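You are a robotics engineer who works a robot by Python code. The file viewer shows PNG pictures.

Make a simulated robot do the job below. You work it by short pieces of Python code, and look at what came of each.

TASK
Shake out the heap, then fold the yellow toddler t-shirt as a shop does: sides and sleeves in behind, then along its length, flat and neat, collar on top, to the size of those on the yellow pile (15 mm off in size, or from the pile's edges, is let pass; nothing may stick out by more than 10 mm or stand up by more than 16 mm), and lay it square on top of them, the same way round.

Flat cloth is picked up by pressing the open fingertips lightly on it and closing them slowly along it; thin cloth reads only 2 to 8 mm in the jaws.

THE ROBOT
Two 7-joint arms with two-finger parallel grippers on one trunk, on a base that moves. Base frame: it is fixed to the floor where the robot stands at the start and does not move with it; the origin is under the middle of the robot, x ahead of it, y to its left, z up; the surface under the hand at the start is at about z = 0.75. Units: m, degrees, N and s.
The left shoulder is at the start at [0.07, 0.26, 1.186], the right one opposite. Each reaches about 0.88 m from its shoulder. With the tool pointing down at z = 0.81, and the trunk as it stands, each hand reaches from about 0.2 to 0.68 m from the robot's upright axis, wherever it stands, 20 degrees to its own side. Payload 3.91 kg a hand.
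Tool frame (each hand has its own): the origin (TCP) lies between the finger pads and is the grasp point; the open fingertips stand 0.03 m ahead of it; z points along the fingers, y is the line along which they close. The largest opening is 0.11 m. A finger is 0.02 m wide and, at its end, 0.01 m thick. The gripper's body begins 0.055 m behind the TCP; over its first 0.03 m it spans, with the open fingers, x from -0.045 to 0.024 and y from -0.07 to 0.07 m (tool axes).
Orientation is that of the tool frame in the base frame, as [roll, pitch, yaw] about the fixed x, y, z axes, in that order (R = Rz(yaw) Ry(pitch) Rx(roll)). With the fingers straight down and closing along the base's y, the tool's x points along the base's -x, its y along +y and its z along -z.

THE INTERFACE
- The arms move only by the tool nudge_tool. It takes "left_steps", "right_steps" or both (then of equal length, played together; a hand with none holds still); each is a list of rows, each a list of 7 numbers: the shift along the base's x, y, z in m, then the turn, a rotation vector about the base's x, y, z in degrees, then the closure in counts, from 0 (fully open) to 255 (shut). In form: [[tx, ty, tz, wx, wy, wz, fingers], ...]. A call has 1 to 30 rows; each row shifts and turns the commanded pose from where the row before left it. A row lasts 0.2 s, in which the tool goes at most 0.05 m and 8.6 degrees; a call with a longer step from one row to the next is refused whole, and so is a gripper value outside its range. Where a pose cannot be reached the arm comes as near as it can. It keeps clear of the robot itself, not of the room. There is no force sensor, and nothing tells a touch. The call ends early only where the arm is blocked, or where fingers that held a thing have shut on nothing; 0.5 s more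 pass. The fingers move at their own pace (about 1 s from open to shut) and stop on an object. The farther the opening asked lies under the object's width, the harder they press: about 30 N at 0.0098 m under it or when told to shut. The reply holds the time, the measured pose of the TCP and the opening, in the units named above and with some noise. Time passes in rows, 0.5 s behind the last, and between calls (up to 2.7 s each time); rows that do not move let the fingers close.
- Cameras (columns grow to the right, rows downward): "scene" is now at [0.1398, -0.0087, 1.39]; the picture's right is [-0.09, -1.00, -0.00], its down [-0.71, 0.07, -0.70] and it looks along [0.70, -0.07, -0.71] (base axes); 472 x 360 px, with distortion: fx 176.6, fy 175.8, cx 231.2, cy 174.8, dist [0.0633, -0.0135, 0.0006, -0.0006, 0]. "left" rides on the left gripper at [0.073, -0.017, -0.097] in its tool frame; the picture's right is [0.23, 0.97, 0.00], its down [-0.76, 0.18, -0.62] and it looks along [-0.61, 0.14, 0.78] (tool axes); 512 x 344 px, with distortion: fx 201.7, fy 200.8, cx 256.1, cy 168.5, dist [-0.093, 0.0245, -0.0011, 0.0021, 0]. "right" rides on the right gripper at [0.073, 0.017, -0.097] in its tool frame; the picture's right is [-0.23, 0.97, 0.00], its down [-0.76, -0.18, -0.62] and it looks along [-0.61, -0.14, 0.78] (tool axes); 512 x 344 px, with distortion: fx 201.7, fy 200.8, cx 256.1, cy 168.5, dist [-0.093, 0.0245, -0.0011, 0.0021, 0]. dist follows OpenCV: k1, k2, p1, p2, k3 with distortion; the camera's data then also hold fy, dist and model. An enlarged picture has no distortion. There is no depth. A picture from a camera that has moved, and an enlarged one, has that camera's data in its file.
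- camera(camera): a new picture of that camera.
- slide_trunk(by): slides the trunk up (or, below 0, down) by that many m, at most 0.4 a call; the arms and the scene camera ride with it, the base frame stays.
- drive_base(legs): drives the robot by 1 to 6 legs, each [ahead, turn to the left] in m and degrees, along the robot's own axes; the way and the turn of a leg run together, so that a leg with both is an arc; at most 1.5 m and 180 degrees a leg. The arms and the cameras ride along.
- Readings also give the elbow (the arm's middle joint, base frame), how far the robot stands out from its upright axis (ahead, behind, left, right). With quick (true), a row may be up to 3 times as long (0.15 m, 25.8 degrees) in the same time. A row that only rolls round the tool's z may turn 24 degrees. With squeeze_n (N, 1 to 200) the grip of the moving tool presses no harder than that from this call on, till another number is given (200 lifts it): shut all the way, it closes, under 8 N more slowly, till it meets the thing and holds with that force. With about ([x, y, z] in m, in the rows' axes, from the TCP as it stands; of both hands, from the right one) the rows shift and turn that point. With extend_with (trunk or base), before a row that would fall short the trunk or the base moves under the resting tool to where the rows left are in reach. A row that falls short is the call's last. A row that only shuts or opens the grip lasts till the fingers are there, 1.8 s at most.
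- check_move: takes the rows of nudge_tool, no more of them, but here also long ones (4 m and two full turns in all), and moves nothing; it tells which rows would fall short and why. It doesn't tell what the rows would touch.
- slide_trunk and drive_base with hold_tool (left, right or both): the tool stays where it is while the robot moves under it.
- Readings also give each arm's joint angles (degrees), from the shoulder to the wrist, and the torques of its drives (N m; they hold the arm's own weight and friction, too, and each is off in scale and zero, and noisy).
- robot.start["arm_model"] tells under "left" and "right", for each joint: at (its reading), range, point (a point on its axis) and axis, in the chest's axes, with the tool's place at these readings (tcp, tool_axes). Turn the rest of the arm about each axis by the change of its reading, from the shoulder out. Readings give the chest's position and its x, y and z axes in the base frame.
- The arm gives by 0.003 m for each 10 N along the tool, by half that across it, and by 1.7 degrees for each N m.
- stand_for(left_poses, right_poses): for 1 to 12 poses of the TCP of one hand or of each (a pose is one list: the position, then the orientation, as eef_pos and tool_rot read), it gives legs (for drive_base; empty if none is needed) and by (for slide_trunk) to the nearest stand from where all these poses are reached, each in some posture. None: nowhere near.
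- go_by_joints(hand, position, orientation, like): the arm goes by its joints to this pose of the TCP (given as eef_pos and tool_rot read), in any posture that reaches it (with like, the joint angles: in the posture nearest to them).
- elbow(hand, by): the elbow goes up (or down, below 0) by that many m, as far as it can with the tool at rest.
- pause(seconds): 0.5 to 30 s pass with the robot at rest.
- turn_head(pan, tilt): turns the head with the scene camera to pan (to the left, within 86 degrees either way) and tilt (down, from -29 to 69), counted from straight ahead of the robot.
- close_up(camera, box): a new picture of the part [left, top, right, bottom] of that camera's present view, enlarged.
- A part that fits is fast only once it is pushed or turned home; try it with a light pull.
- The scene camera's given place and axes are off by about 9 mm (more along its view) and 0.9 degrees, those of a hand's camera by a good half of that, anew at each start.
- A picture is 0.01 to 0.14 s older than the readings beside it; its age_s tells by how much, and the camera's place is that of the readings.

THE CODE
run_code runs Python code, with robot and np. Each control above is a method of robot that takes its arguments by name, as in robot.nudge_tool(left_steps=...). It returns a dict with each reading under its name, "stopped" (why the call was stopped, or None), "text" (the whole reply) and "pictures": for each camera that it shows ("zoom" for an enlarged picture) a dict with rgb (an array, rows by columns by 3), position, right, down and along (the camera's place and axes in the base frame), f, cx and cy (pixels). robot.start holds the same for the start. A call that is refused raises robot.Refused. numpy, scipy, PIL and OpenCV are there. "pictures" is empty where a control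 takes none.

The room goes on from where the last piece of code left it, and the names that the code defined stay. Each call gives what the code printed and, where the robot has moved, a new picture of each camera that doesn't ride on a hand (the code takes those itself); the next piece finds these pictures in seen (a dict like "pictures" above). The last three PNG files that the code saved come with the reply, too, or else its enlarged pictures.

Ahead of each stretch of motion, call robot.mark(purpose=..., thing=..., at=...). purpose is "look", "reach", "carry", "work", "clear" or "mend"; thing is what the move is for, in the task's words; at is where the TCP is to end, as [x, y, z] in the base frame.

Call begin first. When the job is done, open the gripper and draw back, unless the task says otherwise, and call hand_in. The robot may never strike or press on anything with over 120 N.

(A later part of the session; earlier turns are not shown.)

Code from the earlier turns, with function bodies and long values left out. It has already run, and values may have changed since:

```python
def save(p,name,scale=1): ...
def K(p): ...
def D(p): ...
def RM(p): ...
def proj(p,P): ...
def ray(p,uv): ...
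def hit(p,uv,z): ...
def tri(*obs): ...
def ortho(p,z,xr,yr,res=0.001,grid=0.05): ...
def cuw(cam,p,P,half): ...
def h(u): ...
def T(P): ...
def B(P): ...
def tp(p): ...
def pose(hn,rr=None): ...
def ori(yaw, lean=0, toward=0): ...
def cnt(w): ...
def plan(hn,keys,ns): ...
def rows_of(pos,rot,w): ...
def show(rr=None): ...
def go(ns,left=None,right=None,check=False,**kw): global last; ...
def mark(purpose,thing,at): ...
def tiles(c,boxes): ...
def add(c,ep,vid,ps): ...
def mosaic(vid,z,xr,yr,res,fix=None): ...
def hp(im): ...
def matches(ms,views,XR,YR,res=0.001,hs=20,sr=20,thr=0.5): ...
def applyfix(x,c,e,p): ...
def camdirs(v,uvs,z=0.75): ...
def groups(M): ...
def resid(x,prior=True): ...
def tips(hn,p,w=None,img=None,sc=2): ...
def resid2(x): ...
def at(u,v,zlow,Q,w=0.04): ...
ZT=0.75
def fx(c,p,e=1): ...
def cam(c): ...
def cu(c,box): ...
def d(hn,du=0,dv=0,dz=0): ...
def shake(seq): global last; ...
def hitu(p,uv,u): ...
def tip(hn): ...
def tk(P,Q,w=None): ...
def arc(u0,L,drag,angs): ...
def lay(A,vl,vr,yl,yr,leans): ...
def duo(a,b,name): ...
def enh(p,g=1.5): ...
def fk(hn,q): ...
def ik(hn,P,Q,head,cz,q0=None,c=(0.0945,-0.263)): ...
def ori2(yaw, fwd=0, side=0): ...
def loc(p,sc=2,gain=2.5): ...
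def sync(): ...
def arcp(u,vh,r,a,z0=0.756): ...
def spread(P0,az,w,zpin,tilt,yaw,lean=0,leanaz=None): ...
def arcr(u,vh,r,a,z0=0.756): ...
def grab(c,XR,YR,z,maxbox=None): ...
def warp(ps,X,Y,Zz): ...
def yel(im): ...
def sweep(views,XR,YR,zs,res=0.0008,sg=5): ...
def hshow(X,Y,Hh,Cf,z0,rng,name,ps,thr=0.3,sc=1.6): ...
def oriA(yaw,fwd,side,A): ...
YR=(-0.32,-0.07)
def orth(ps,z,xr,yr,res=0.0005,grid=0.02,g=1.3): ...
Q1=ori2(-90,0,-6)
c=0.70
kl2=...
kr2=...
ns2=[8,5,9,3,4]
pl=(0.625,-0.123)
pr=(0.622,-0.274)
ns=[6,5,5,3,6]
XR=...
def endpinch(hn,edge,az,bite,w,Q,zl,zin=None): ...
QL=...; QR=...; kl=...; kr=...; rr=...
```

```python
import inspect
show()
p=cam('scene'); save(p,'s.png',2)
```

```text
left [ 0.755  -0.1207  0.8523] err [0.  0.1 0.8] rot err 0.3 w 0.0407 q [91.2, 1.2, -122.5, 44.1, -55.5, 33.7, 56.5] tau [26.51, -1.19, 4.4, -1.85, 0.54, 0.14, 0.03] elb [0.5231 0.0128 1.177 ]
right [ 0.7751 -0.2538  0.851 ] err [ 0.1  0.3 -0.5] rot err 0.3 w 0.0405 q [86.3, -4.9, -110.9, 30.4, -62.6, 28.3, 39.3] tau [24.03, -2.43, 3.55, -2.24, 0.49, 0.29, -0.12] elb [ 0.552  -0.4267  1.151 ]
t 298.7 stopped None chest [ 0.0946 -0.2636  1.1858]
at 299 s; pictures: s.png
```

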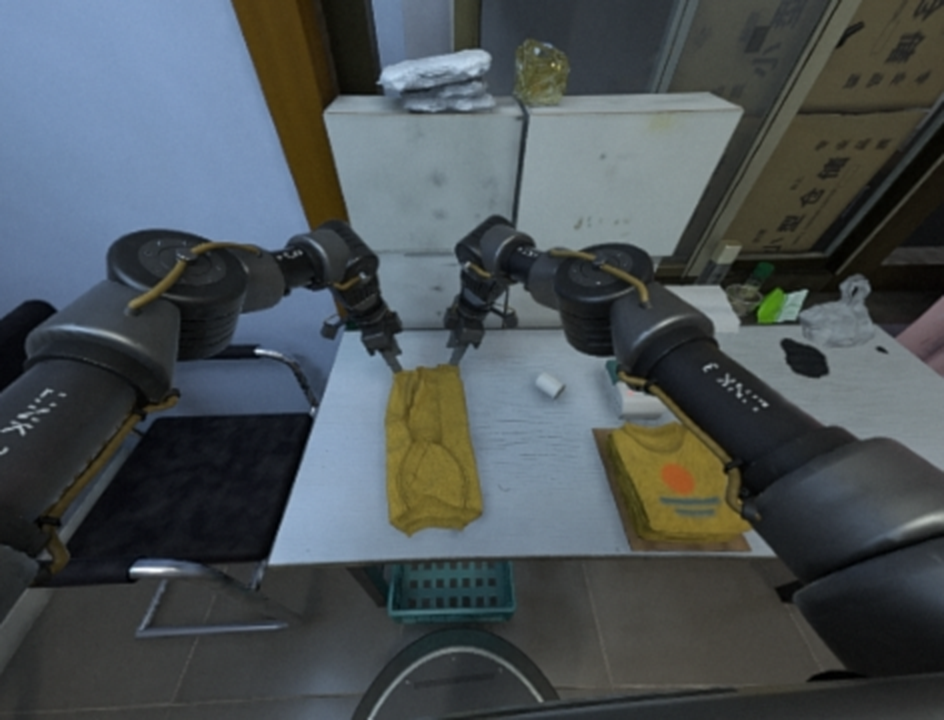

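```python
XR=(0.39,0.85);YR=(-0.34,-0.06)
ts=grab('scene',XR,YR,0.757)
save(orth(ts,0.757,XR,YR,res=0.0005),'o1.png')
pl=cam('left'); pr=cam('right')
save(np.vstack([pl['rgb'],pr['rgb']]),'h.png',1.6)
XP=(0.38,0.70);YP=(-0.78,-0.50)
tp=grab('scene',XP,YP,0.808)
save(orth(tp,0.808,XP,YP,res=0.0004),'o2.png')
```

```text
at 299 s; pictures: o1.png, h.png, o2.png
```

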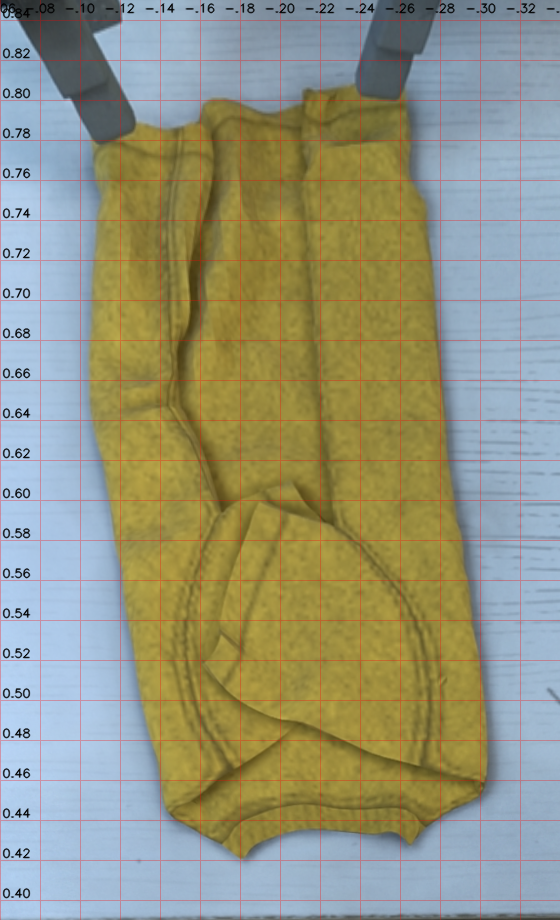

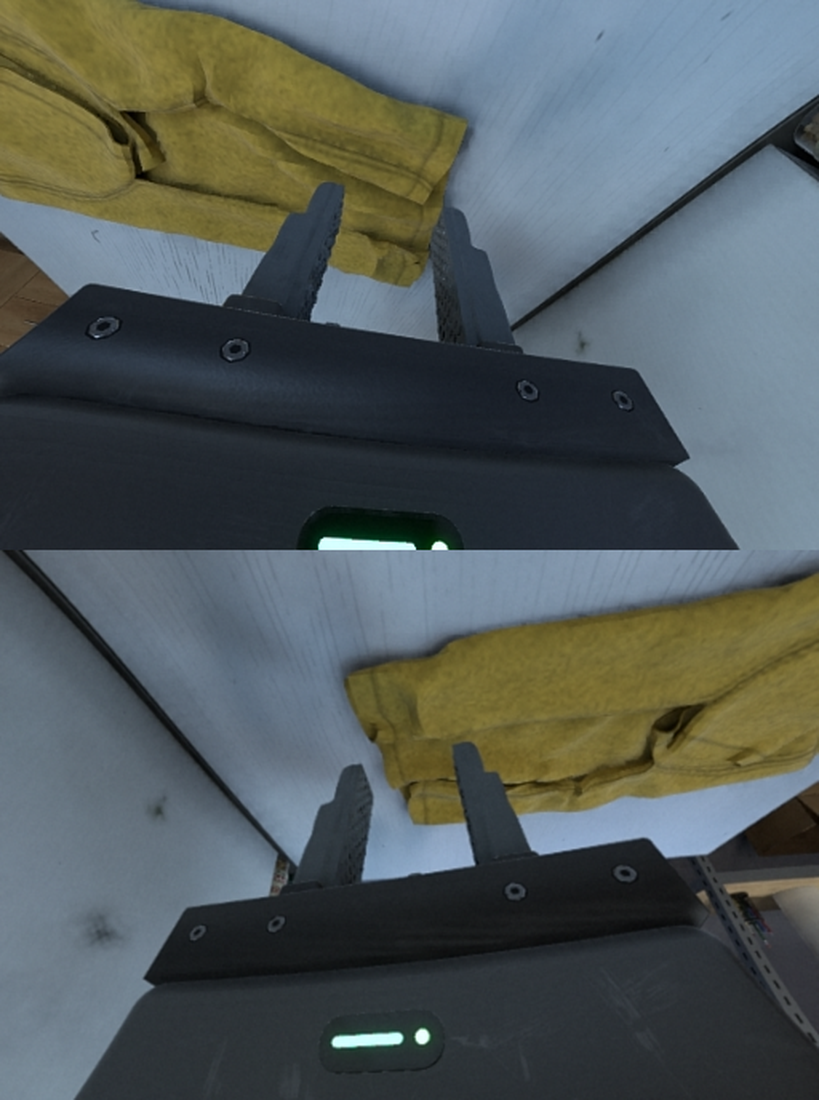

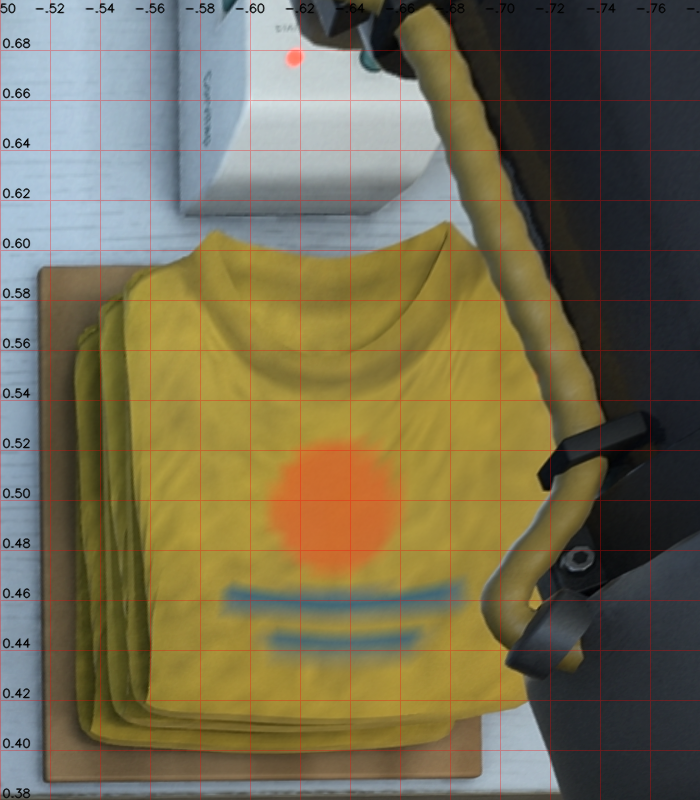

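```python
QL=ori(-86,18,-86); QR=ori(92,26,92)
a=endpinch('left',(0.785,-0.128),4,0.019,0.032,QL,ZT); b=endpinch('right',(0.807,-0.238),2,0.021,0.033,QR,ZT)
kl=[(a[0],QL,0.032),(a[1],None,None),(a[2],None,0.0)]
kr=[(b[0],QR,0.033),(b[1],None,None),(b[2],None,0.0)]
rr=go([4,4,8],left=kl,right=kr,check=True)
if 'every row' in rr['text']:
    mark('reach','hem corners of the yellow t-shirt',a[1])
    go([4,4],left=kl[:2],right=kr[:2])
    pl=cam('left'); pr=cam('right')
    zl=cuw('left',pl,a[1]+QL.apply([0,0,0.03]),90); zr=cuw('right',pr,b[1]+QR.apply([0,0,0.03]),90)
    save(np.vstack([zl['rgb'],zr['rgb']]),'h.png',1.3)
```

```text
left max step 0.012 1.7
right max step 0.013 3.0
every row is in reach
left [ 0.7812 -0.1184  0.7852] err [-0.1  0.6  3.1] rot err 0.1 w 0.0315 q [79.7, -7.2, -139.7, 19.2, -38.3, 51.4, 56.5] tau [25.04, -1.43, 2.11, -3.52, 0.33, 0.08, -0.08] elb [ 0.5105 -0.037   1.097 ]
right [ 0.8017 -0.2512  0.7845] err [-1.3  0.1  2.7] rot err 0.3 w 0.0334 q [77.3, -8.5, -146.4, 16.9, -14.9, 55.8, 79.4] tau [21.0, -2.69, 0.49, -4.41, 0.22, 0.09, -0.1] elb [ 0.5351 -0.4174  1.079 ]
t 300.8 stopped None chest [ 0.0933 -0.2637  1.1863]
Traceback (most recent call last):
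  File "code95", line 9, in <module>
    pl=cam('left'); pr=cam('right')
  File "code16", line 5, in cam
    def cam(c): return fx(c,_cam(c))
                            ~~~~^^^
  File "code7", line 12, in cam
    r=robot.camera(camera=c); return tp(r['pictures'][c])
                                     ~~^^^^^^^^^^^^^^^^^^
TypeError: 'list' object is not callable
at 301 s; pictures: scene
```

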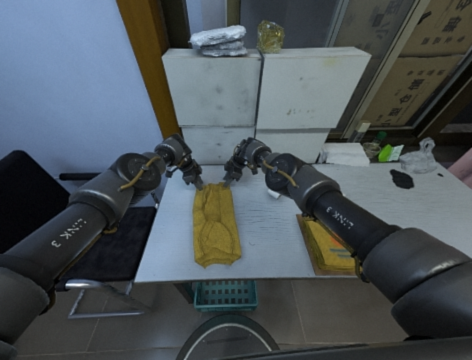

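```python
def tp(p):
    q=dict(p)
    for k in('position','right','down','along'): q[k]=T(p[k])
    return q
def tipv(hn,half=90):
    p=cam(hn); P,Q=pose(hn); return cuw(hn,p,P+Q.apply([0,0,0.03]),half)
zl=tipv('left'); zr=tipv('right')
save(np.vstack([zl['rgb'],zr['rgb']]),'h.png',1.3)
```

```text
at 301 s; pictures: h.png
```

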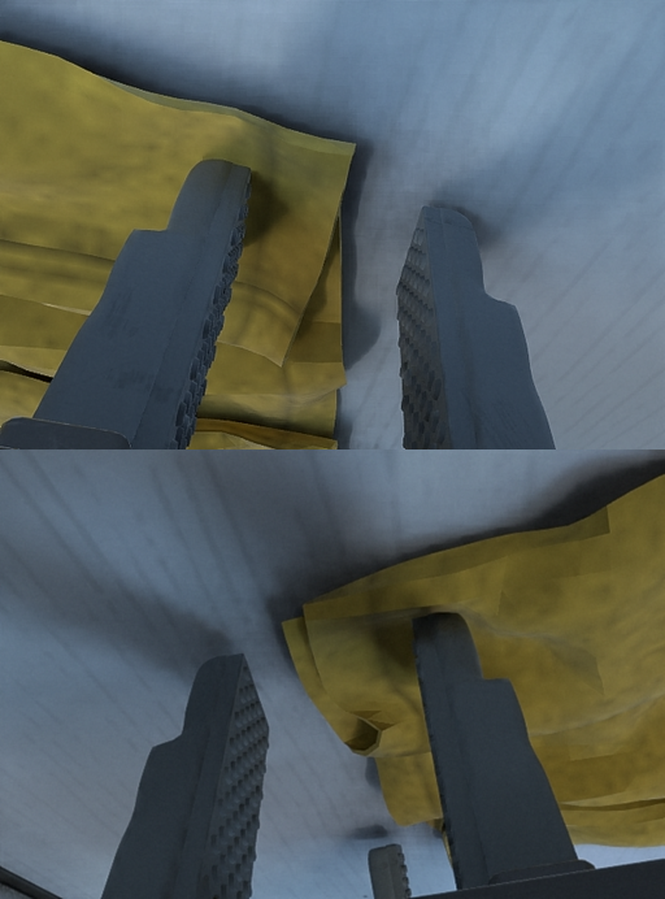

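```python
mark('work','pinch the hem of the yellow t-shirt',a[2])
go([8],left=kl[2:],right=kr[2:])
zl=tipv('left'); zr=tipv('right')
save(np.vstack([zl['rgb'],zr['rgb']]),'h.png',1.3)
```

```text
left [ 0.7695 -0.1188  0.7849] err [1.1 1.1 3.3] rot err 0.3 w 0.0018 q [81.6, -3.4, -129.5, 27.7, -45.4, 41.8, 50.6] tau [22.83, -1.33, 2.79, -2.17, 0.22, 0.11, 0.09] elb [ 0.5163 -0.0165  1.112 ]
right [ 0.7901 -0.2512  0.7847] err [0.6 0.6 3.4] rot err 0.5 w 0.0046 q [81.5, -4.5, -138.2, 30.3, -22.8, 45.8, 72.6] tau [19.0, -2.58, 1.06, -3.22, -0.04, 0.33, -0.07] elb [ 0.5475 -0.4382  1.108 ]
t 307.7 stopped None chest [ 0.0934 -0.2633  1.1862]
at 308 s; pictures: scene, h.png
```

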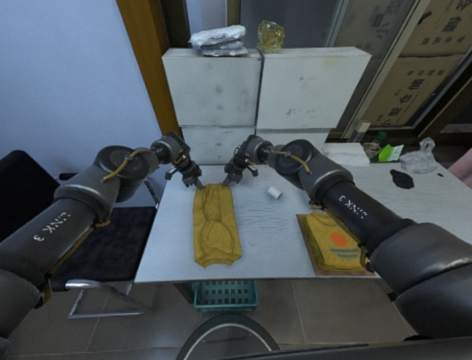

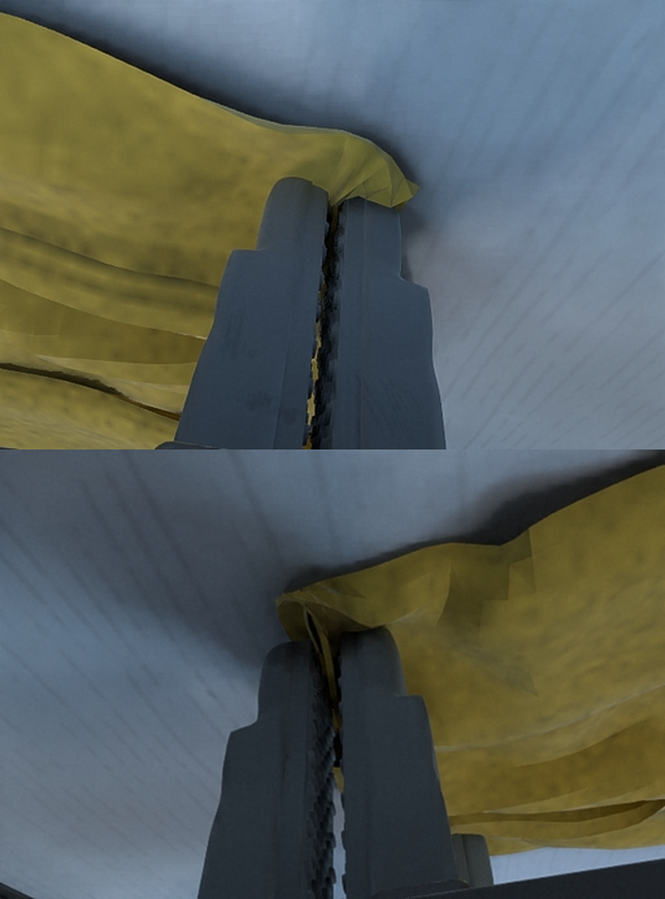

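```python
nn=np.array([np.cos(np.radians(6.4)),np.sin(np.radians(6.4)),0])
SL=np.array([0.769,-0.128,0.757]); SR=np.array([0.790,-0.238,0.757])
EL=np.array([0.468,-0.165,0.772]); ER=np.array([0.477,-0.276,0.772])
def hemarc(S,E,ang,k=0.86):
    f=ang/180; c=(S+E)/2; r=(S-E)/2; r[2]=0
    P=c+r*np.cos(np.radians(ang)); P[2]=S[2]+(E[2]-S[2])*f+k*np.linalg.norm(r)*np.sin(np.radians(ang))
    return P
def QLf(ang): f=ang/180; return oriA(-90,30*f,-18+4*f,4+2*f)
def QRf(ang): f=ang/180; return oriA(90,30*f,26-12*f,2+4*f)
print((QLf(0)*QL.inv()).magnitude(),(QRf(0)*QR.inv()).magnitude())
angs=[10,20,32,45,60,75,90,105,120,135,150,160,170,180]
kl=[tk(hemarc(SL,EL,x),QLf(x)) for x in angs]; kr=[tk(hemarc(SR,ER,x),QRf(x)) for x in angs]
rr=go([2]*len(angs),left=kl,right=kr,check=True)
```

```text
2.797157557069881e-17 1.3329179921125024e-16
left max step 0.020 1.3
right max step 0.021 1.3
every row is in reach
at 308 s; pictures: scene
```

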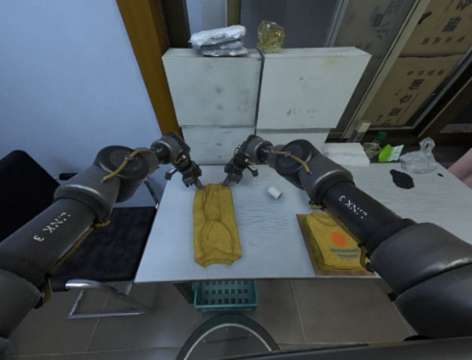

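```python
mark('work','fold the yellow t-shirt along its length',kl[-1][0])
go([2,2,2],left=kl[:3],right=kr[:3])
zl=tipv('left',130); zr=tipv('right',130)
save(np.vstack([zl['rgb'],zr['rgb']]),'h.png',1.3)
p=cam('scene'); save(cuw('scene',p,[0.68,-0.19,0.79],50),'s.png',2)
```

```text
left [ 0.744  -0.1229  0.853 ] err [0.8 0.7 0.5] rot err 0.3 w 0.0018 q [90.5, 10.6, -112.6, 61.5, -52.5, 16.8, 57.6] tau [25.75, -0.47, 6.27, -1.6, 0.67, 0.11, 0.06] elb [0.517  0.0731 1.178 ]
right [ 0.7641 -0.2505  0.8534] err [-0.2  0.6 -0.9] rot err 0.3 w 0.0039 q [91.6, 6.1, -119.9, 59.0, -39.8, 22.5, 67.2] tau [23.29, -1.33, 5.33, -3.65, 0.76, 0.27, -0.07] elb [ 0.5634 -0.5008  1.181 ]
t 309.4 stopped None chest [ 0.095  -0.2632  1.1862]
at 310 s; pictures: scene, h.png, s.png
```

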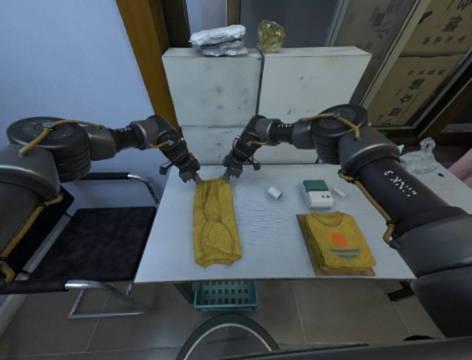

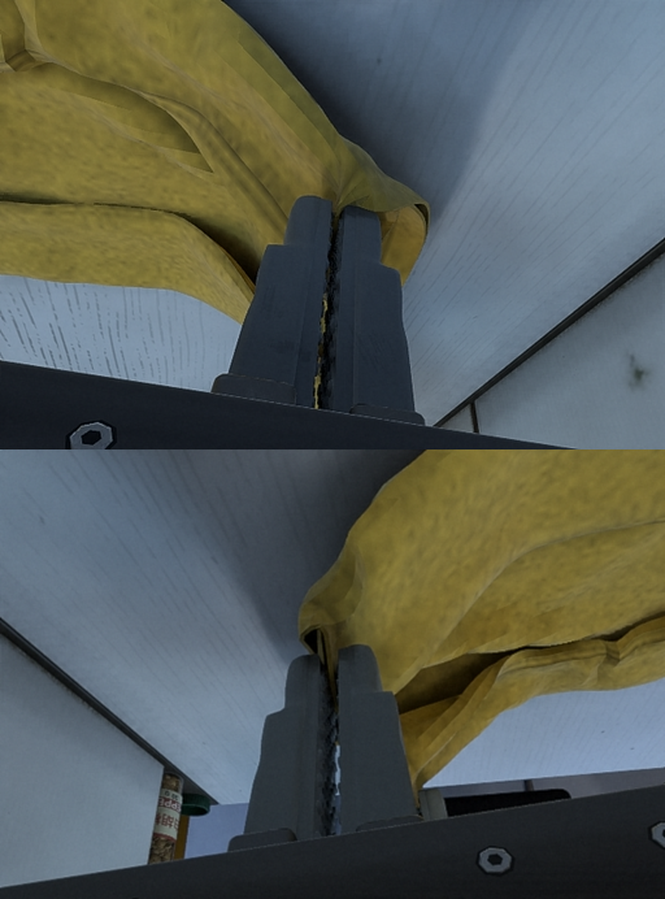

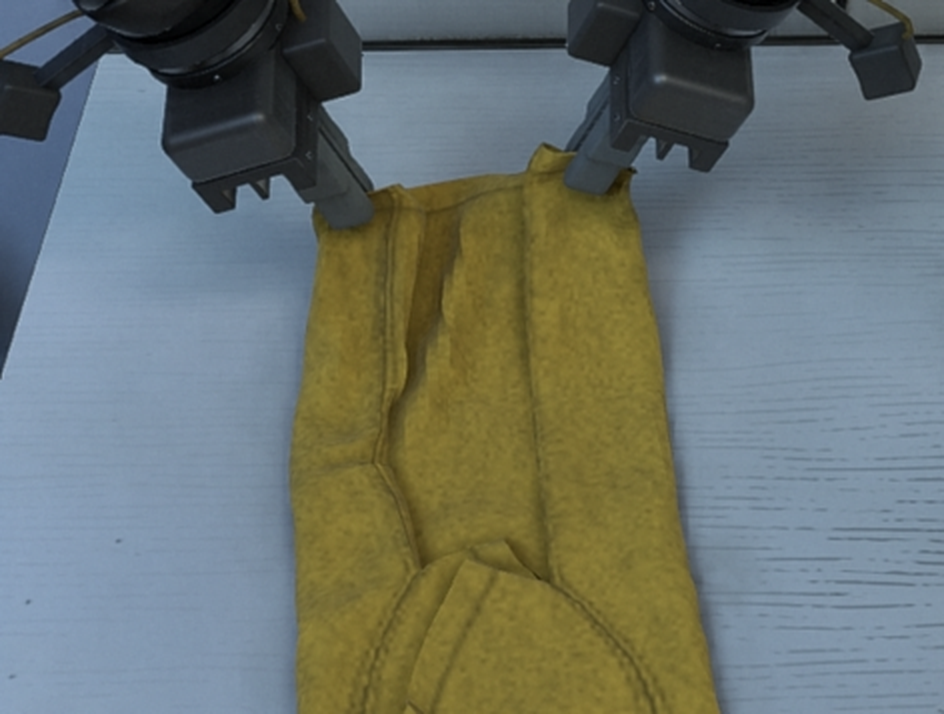

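```python
go([2]*8,left=kl[3:11],right=kr[3:11])
zl=cam('left'); zr=cam('right')
save(np.vstack([zl['rgb'],zr['rgb']]),'h.png',1.6)
p=cam('scene'); save(cuw('scene',p,[0.52,-0.21,0.78],50),'s.png',2)
```

```text
left [ 0.4773 -0.1569  0.8572] err [0.2 0.9 0.6] rot err 0.1 w 0.0018 q [95.1, 4.3, -121.3, 136.6, -70.6, -46.3, 134.7] tau [18.16, -0.33, 4.46, 1.26, -0.11, -0.36, -0.06] elb [0.5218 0.0332 1.204 ]
right [ 0.4881 -0.2796  0.8585] err [ 0.1  1.1 -0.6] rot err 0.3 w 0.0039 q [98.6, 0.4, -124.6, 133.8, -61.0, -45.5, 130.0] tau [16.31, -1.62, 4.8, 0.42, -0.24, -0.3, -0.1] elb [ 0.5581 -0.4648  1.225 ]
t 313.2 stopped None chest [ 0.0946 -0.2627  1.1859]
at 314 s; pictures: scene, h.png, s.png
```

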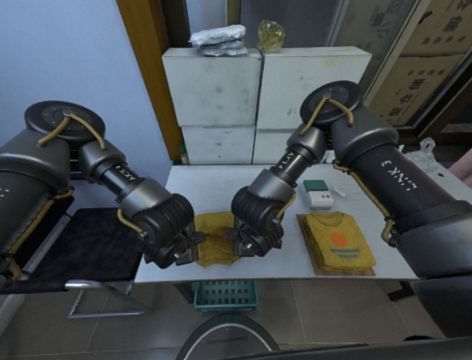

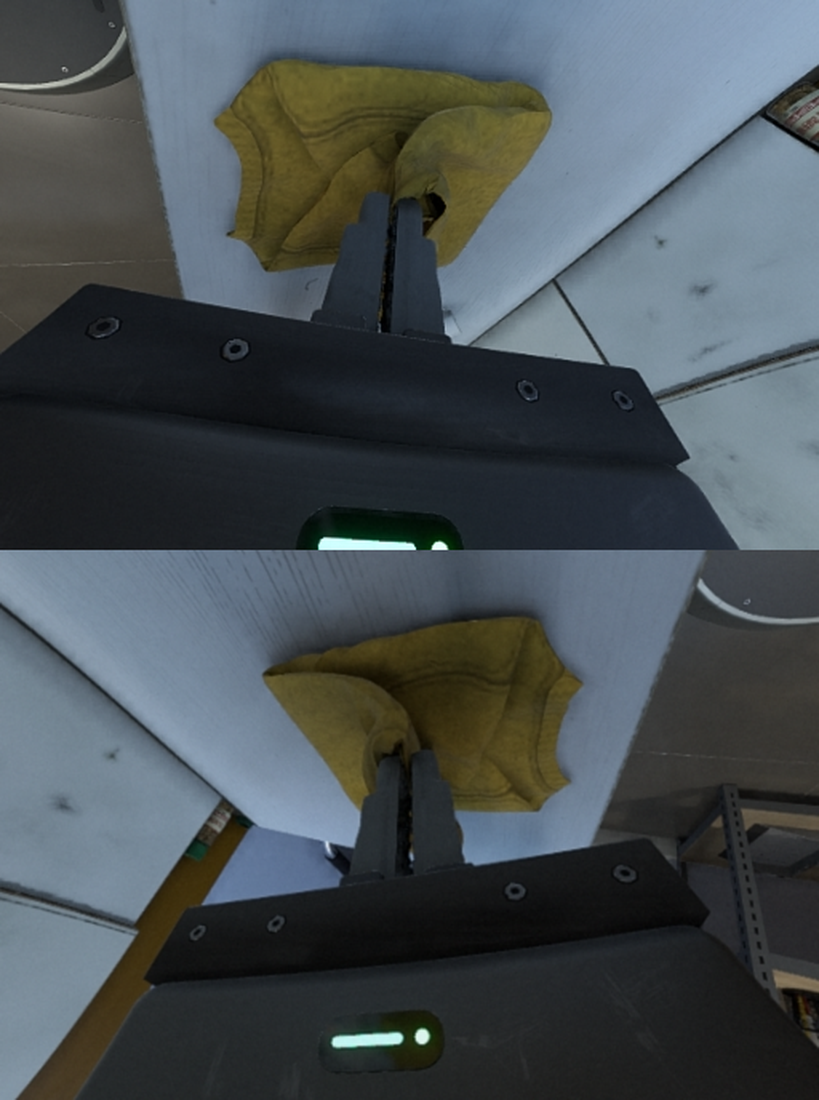

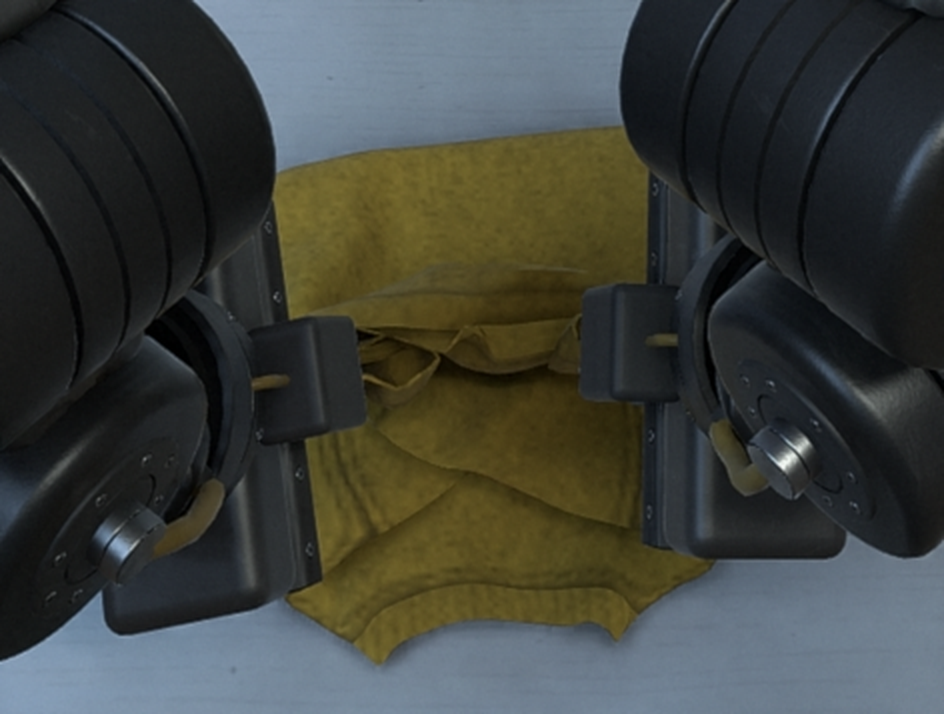

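```python
XR=(0.39,0.69);YR=(-0.34,-0.08)
tl=grab('left',XR,YR,0.757); tr=grab('right',XR,YR,0.757); ts=grab('scene',XR,YR,0.757)
save(np.hstack([orth(tl,0.757,XR,YR),orth(ts,0.757,XR,YR),orth(tr,0.757,XR,YR)]),'o1.png')
```

```text
at 314 s; pictures: o1.png
```

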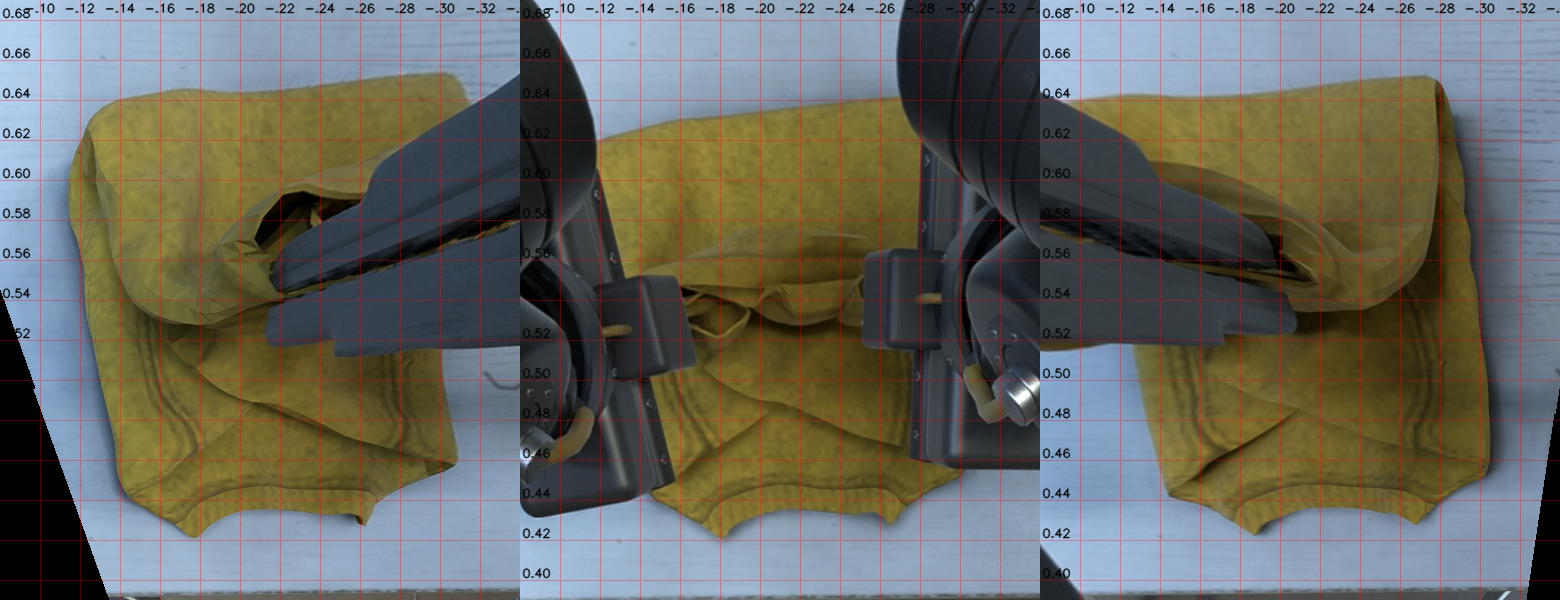

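```python
kl=[tk((0.474,-0.1645,0.815),QLf(165)),tk((0.467,-0.1655,0.790),QLf(180))]
kr=[tk((0.483,-0.2755,0.815),QRf(165)),tk((0.476,-0.2765,0.790),QRf(180))]
go([3,3],left=kl,right=kr)
def three(z,XR,YR,name='o1.png',res=0.0005):
    global TL,TR,TS
    TL=grab('left',XR,YR,z); TR=grab('right',XR,YR,z); TS=grab('scene',XR,YR,z)
    save(np.hstack([orth(TL,z,XR,YR,res),orth(TS,z,XR,YR,res),orth(TR,z,XR,YR,res)]),name)
three(0.765,XR,YR)
save(np.vstack([TL[0]['rgb'],TR[0]['rgb']]),'h.png',1.6)
```

```text
left [ 0.4557 -0.1602  0.8166] err [1.7 1.3 5.6] rot err 0.7 w 0.0018 q [92.2, -11.3, -135.8, 135.4, -75.6, -57.0, 157.5] tau [16.45, -0.04, 3.92, 2.0, -0.36, -0.49, -0.04] elb [ 0.5179 -0.0652  1.178 ]
right [ 0.4636 -0.2823  0.8104] err [-0.5  0.7 -0.6] rot err 0.3 w 0.0028 q [92.5, -15.1, -136.1, 132.1, -72.1, -56.2, 153.4] tau [14.08, -1.85, 3.37, 1.56, -0.73, -0.26, -0.1] elb [ 0.5343 -0.3699  1.18  ]
t 315.6 stopped None chest [ 0.0945 -0.2631  1.1863]
at 316 s; pictures: scene, o1.png, h.png
```

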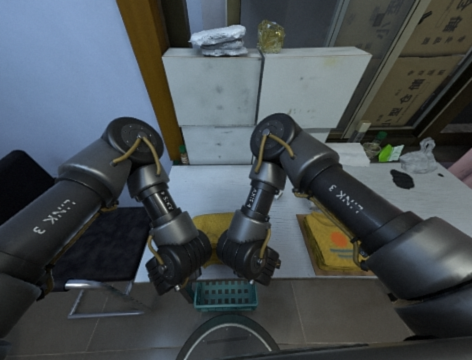

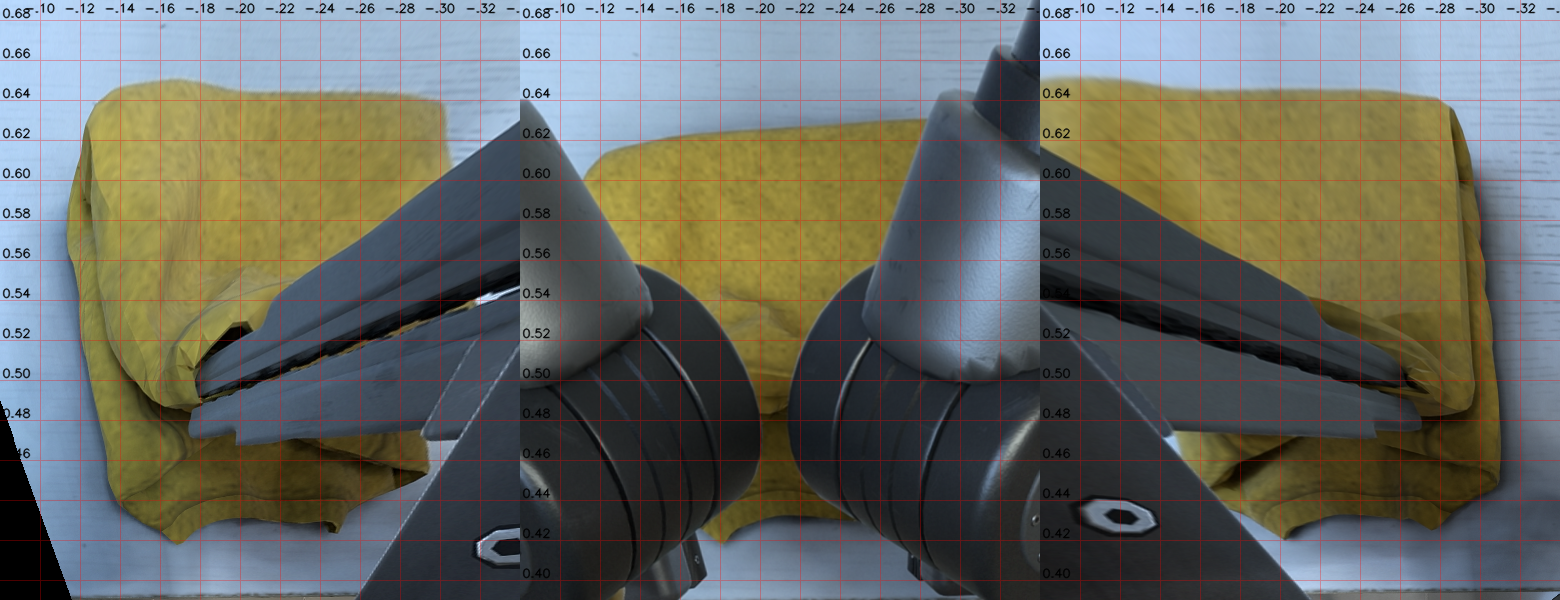

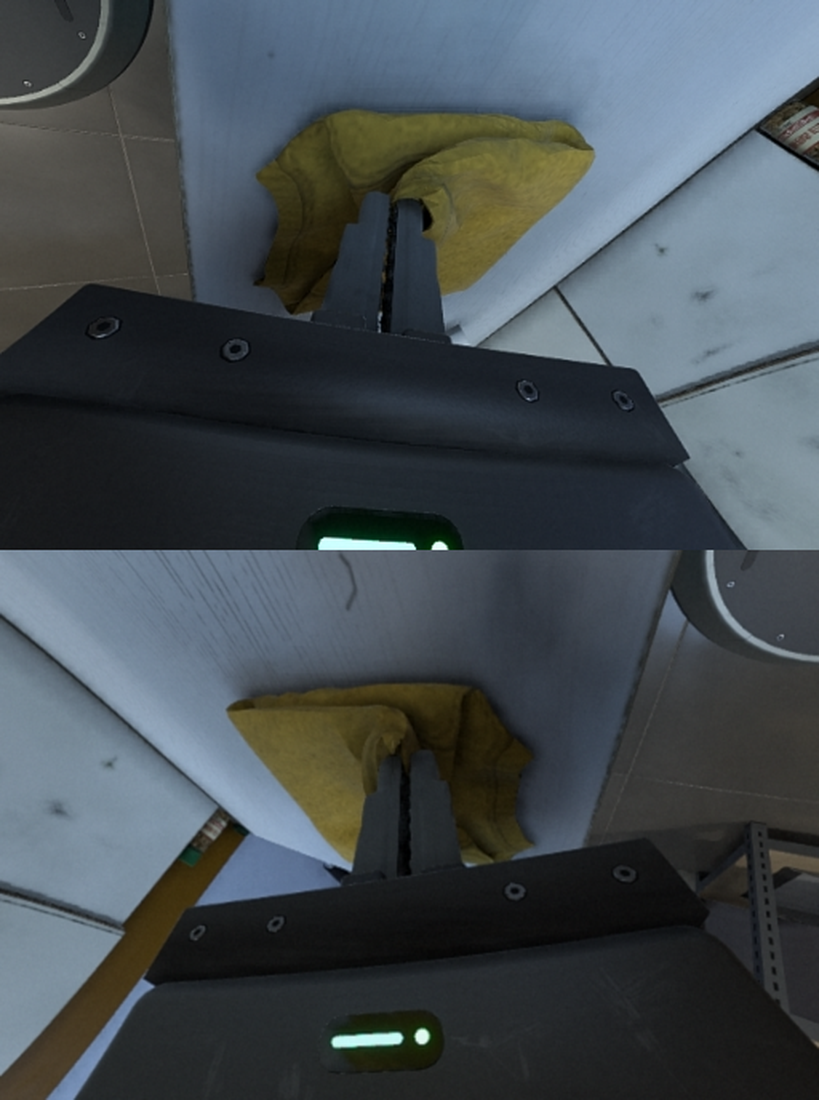

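```python
am=robot.start['arm_model']
for hn in('left','right'):
    j=am[hn]
    print(hn,[x['range'] for x in (j['joints'] if isinstance(j,dict) and 'joints' in j else j)] if True else '')
QL2=oriA(-90,24,-16,6); QR2=oriA(90,24,16,6)
kl=[tk((0.463,-0.1650,0.773),QL2)]; kr=[tk((0.472,-0.2770,0.773),QR2)]
rr=go([4],left=kl,right=kr,check=True)
```

```text
Traceback (most recent call last):
  File "code104", line 4, in <module>
    print(hn,[x['range'] for x in (j['joints'] if isinstance(j,dict) and 'joints' in j else j)] if True else '')
              ~^^^^^^^^^
TypeError: string indices must be integers, not 'str'
at 316 s; pictures: none, as the robot has not moved
```

```python
print(am['left']['range'],am['right']['range'])
QL2=oriA(-90,24,-16,6); QR2=oriA(90,24,16,6)
kl=[tk((0.463,-0.1650,0.773),QL2)]; kr=[tk((0.472,-0.2770,0.773),QR2)]
rr=go([4],left=kl,right=kr,check=True)
```

```text
[[-66.0, 170.0], [-23.0, 147.0], [-147.0, 147.0], [2.0, 144.0], [-84.0, 84.0], [-115.0, 115.0], [-172.0, 172.0]] [[-66.0, 170.0], [-23.0, 147.0], [-147.0, 147.0], [2.0, 144.0], [-84.0, 84.0], [-115.0, 115.0], [-172.0, 172.0]]
left max step 0.005 1.9
right max step 0.005 1.9
every row is in reach
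at 316 s; pictures: scene
```

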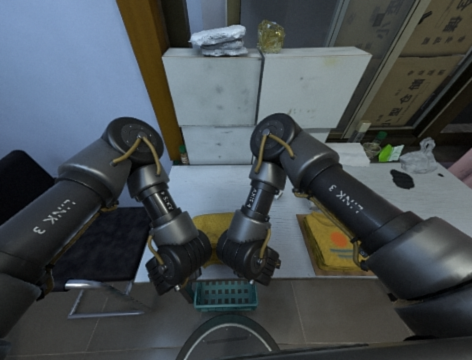

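```python
go([4],left=kl,right=kr)
zl=tipv('left',130); zr=tipv('right',130)
save(np.vstack([zl['rgb'],zr['rgb']]),'h0.png',1.3)
mark('clear','hem of the yellow t-shirt',(0.50,-0.16,0.86))
QL3=oriA(-90,10,-16,6); QR3=oriA(90,10,16,6)
kl=[tk((0.453,-0.166,0.778),QL3,0.024),tk((0.441,-0.167,0.783),QL3,0.024),tk((0.44,-0.162,0.81),QL3,0.024),tk((0.50,-0.125,0.86),oriA(-90,0,-16,6),0.024)]
kr=[tk((0.462,-0.278,0.778),QR3,0.024),tk((0.450,-0.279,0.783),QR3,0.024),tk((0.449,-0.284,0.81),QR3,0.024),tk((0.515,-0.305,0.86),oriA(90,0,16,6),0.024)]
go([5,2,2,4],left=kl,right=kr)
three(0.765,XR,YR)
save(np.vstack([TL[0]['rgb'],TR[0]['rgb']]),'h.png',1.6)
```

```text
left [ 0.4544 -0.1587  0.8008] err [2.1 1.1 5.8] rot err 0.6 w 0.0018 q [87.4, 3.9, -128.1, 132.7, -62.9, -55.1, 128.5] tau [17.01, -1.96, 4.93, 2.7, -0.02, -0.58, 0.04] elb [0.5207 0.0323 1.15  ]
right [ 0.4621 -0.2836  0.7943] err [-0.4  0.7 -0.7] rot err 0.1 w 0.0028 q [86.4, 0.5, -127.4, 129.6, -62.1, -54.3, 125.7] tau [14.55, -1.85, 4.27, 1.45, -0.07, -0.3, -0.06] elb [ 0.5588 -0.4669  1.144 ]
t 316.9 stopped None chest [ 0.0944 -0.2628  1.1862]
left [ 0.5011 -0.1173  0.8901] err [1.8 0.8 6.1] rot err 0.6 w 0.0244 q [100.7, 26.7, -114.7, 124.8, -52.1, -4.4, 96.0] tau [18.87, -1.8, 5.9, -0.58, 0.58, 0.18, -0.1] elb [0.4787 0.173  1.235 ]
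right [ 0.5153 -0.3118  0.8837] err [-0.4  0.  -0.3] rot err 0.3 w 0.0244 q [99.7, 21.2, -114.2, 122.1, -51.6, -4.6, 95.6] tau [17.29, -1.61, 6.39, -0.76, 0.4, 0.1, -0.11] elb [ 0.5525 -0.5992  1.231 ]
t 320.7 stopped None chest [ 0.0949 -0.2632  1.1822]
at 321 s; pictures: scene, h0.png, o1.png, h.png
```

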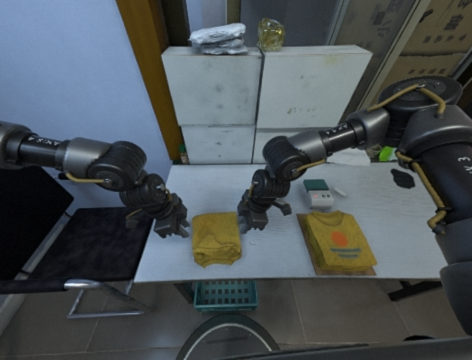

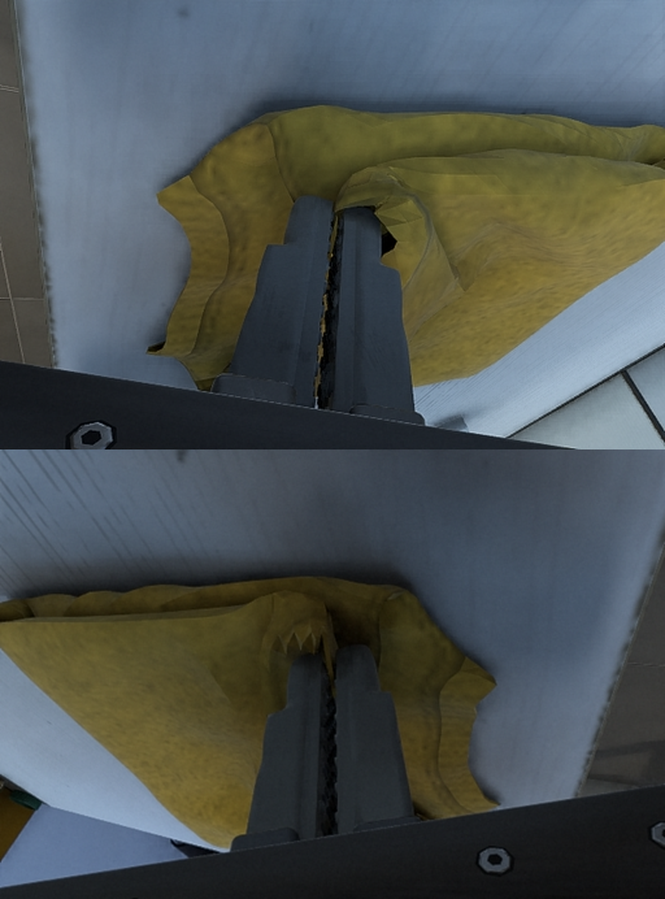

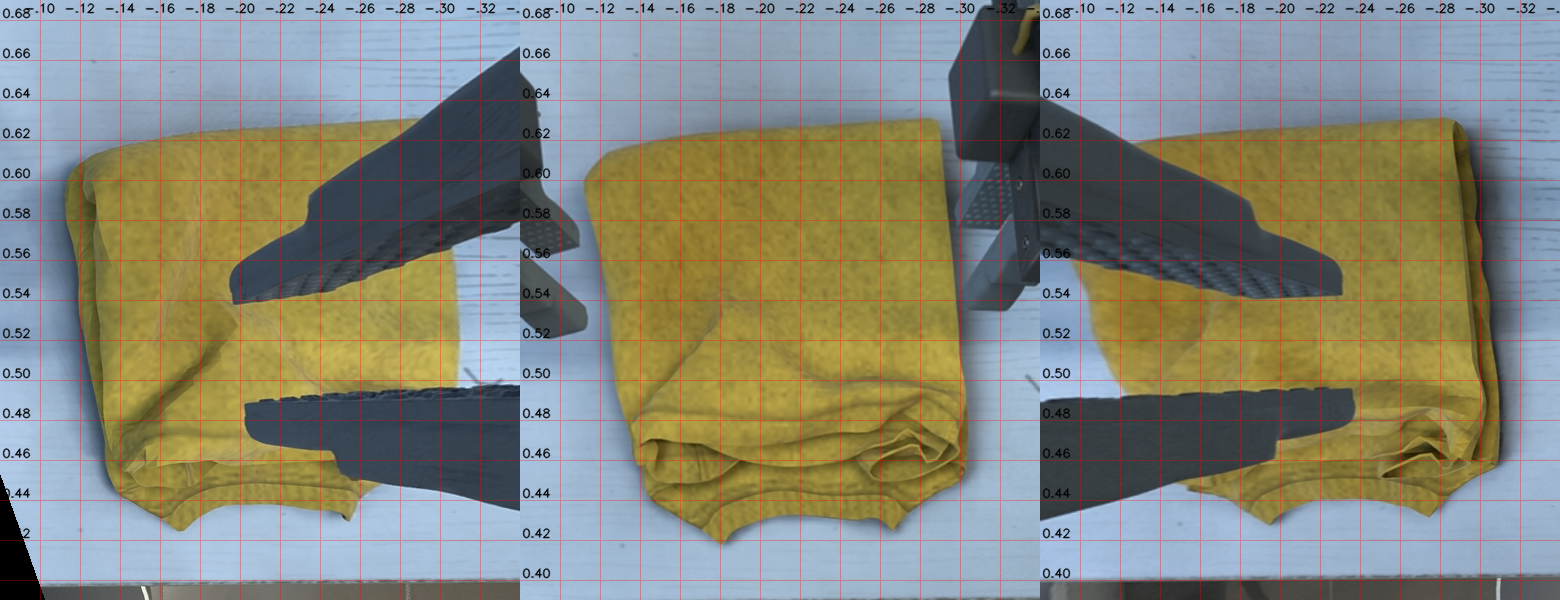

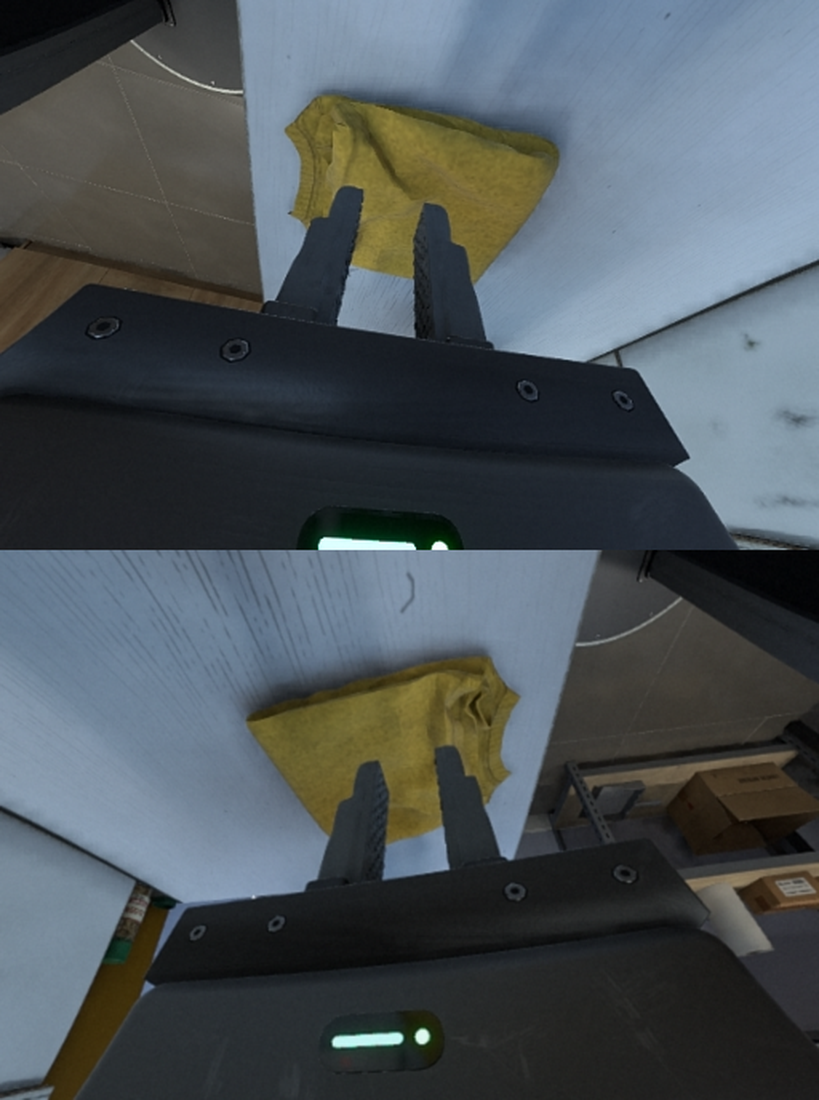

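```python
sync()
p=cam('scene'); z1=cuw('scene',p,[0.52,-0.21,0.77],42); save(enh(z1['rgb']) if False else z1,'s.png',2)
pl=cam('left'); pr=cam('right')
zl=cuw('left',pl,[0.52,-0.19,0.77],105); zr=cuw('right',pr,[0.53,-0.25,0.77],105)
save(np.vstack([zl['rgb'],zr['rgb']]),'h.png',1.8)
```

```text
at 321 s; pictures: s.png, h.png
```

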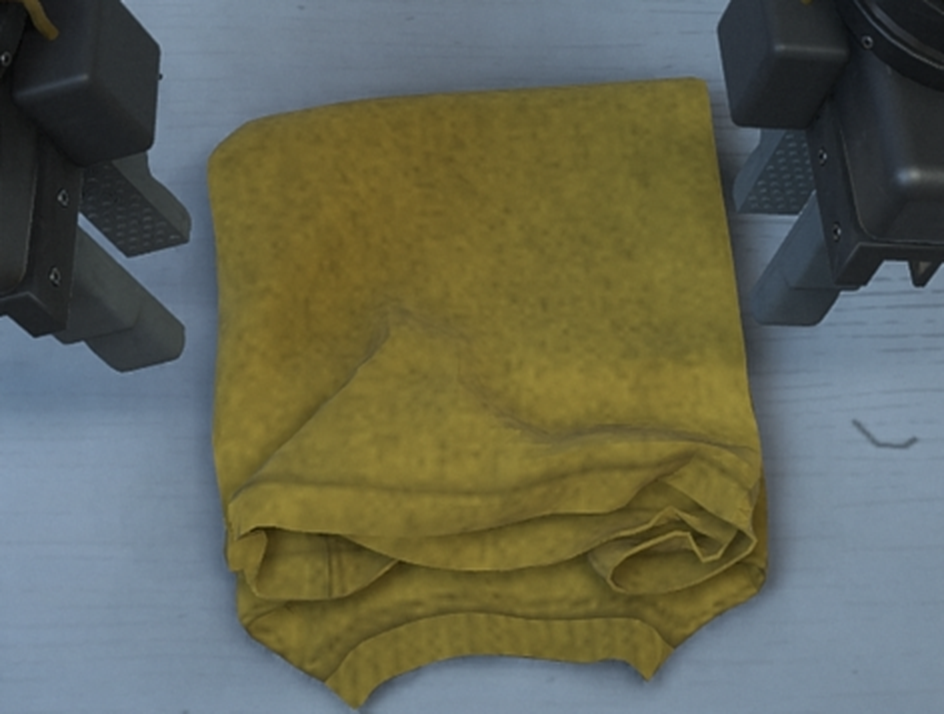

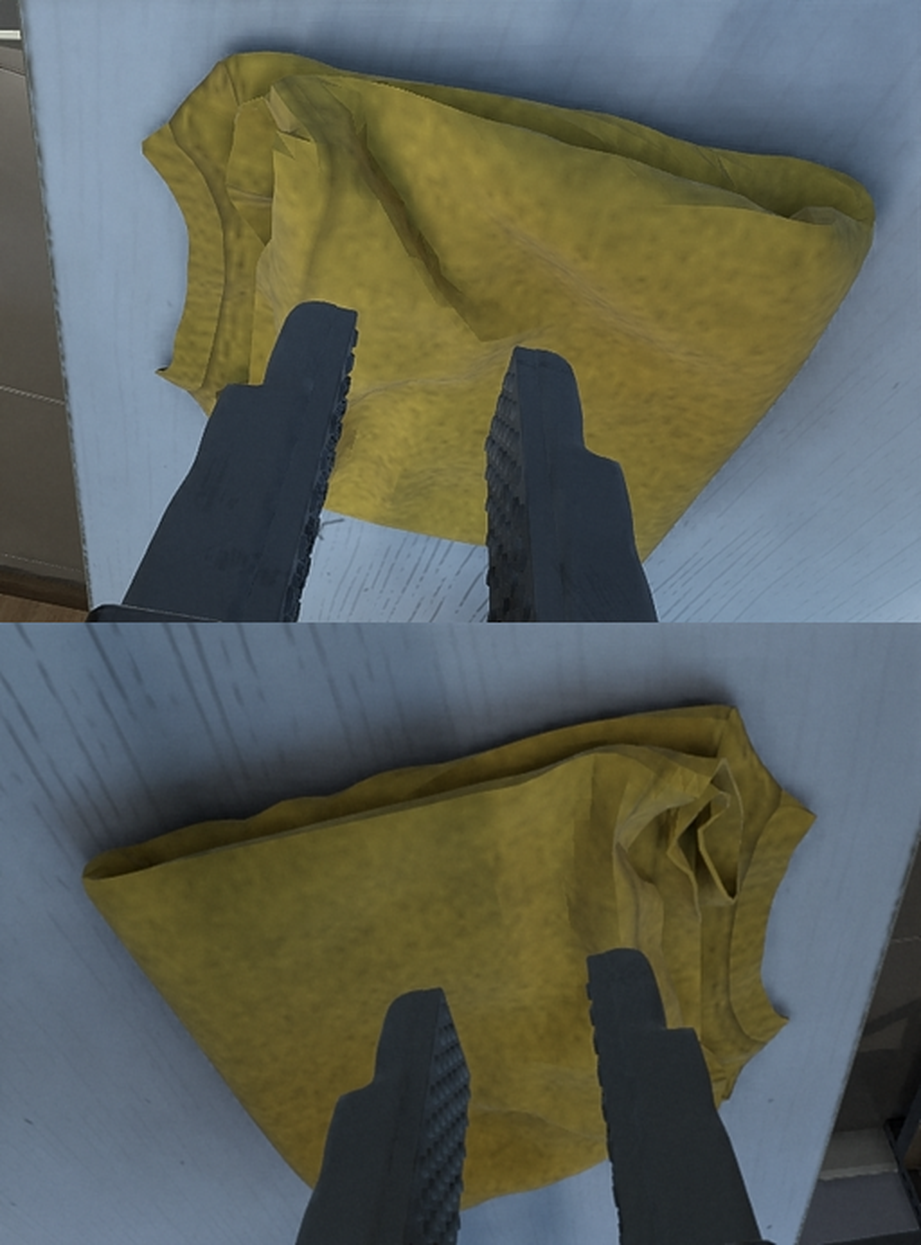

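```python
XR=(0.40,0.65);YR=(-0.32,-0.10)
V=[grab(c,XR,YR,0.77) for c in('scene','left','right')]
X,Y,Hh,Cf=sweep(V,XR,YR,np.arange(0.750,0.806,0.0015))
hshow(X,Y,Hh,Cf,0.75,0.05,'hm.png',V[0],sc=2.2)
```

```text
at 321 s; pictures: hm.png
```

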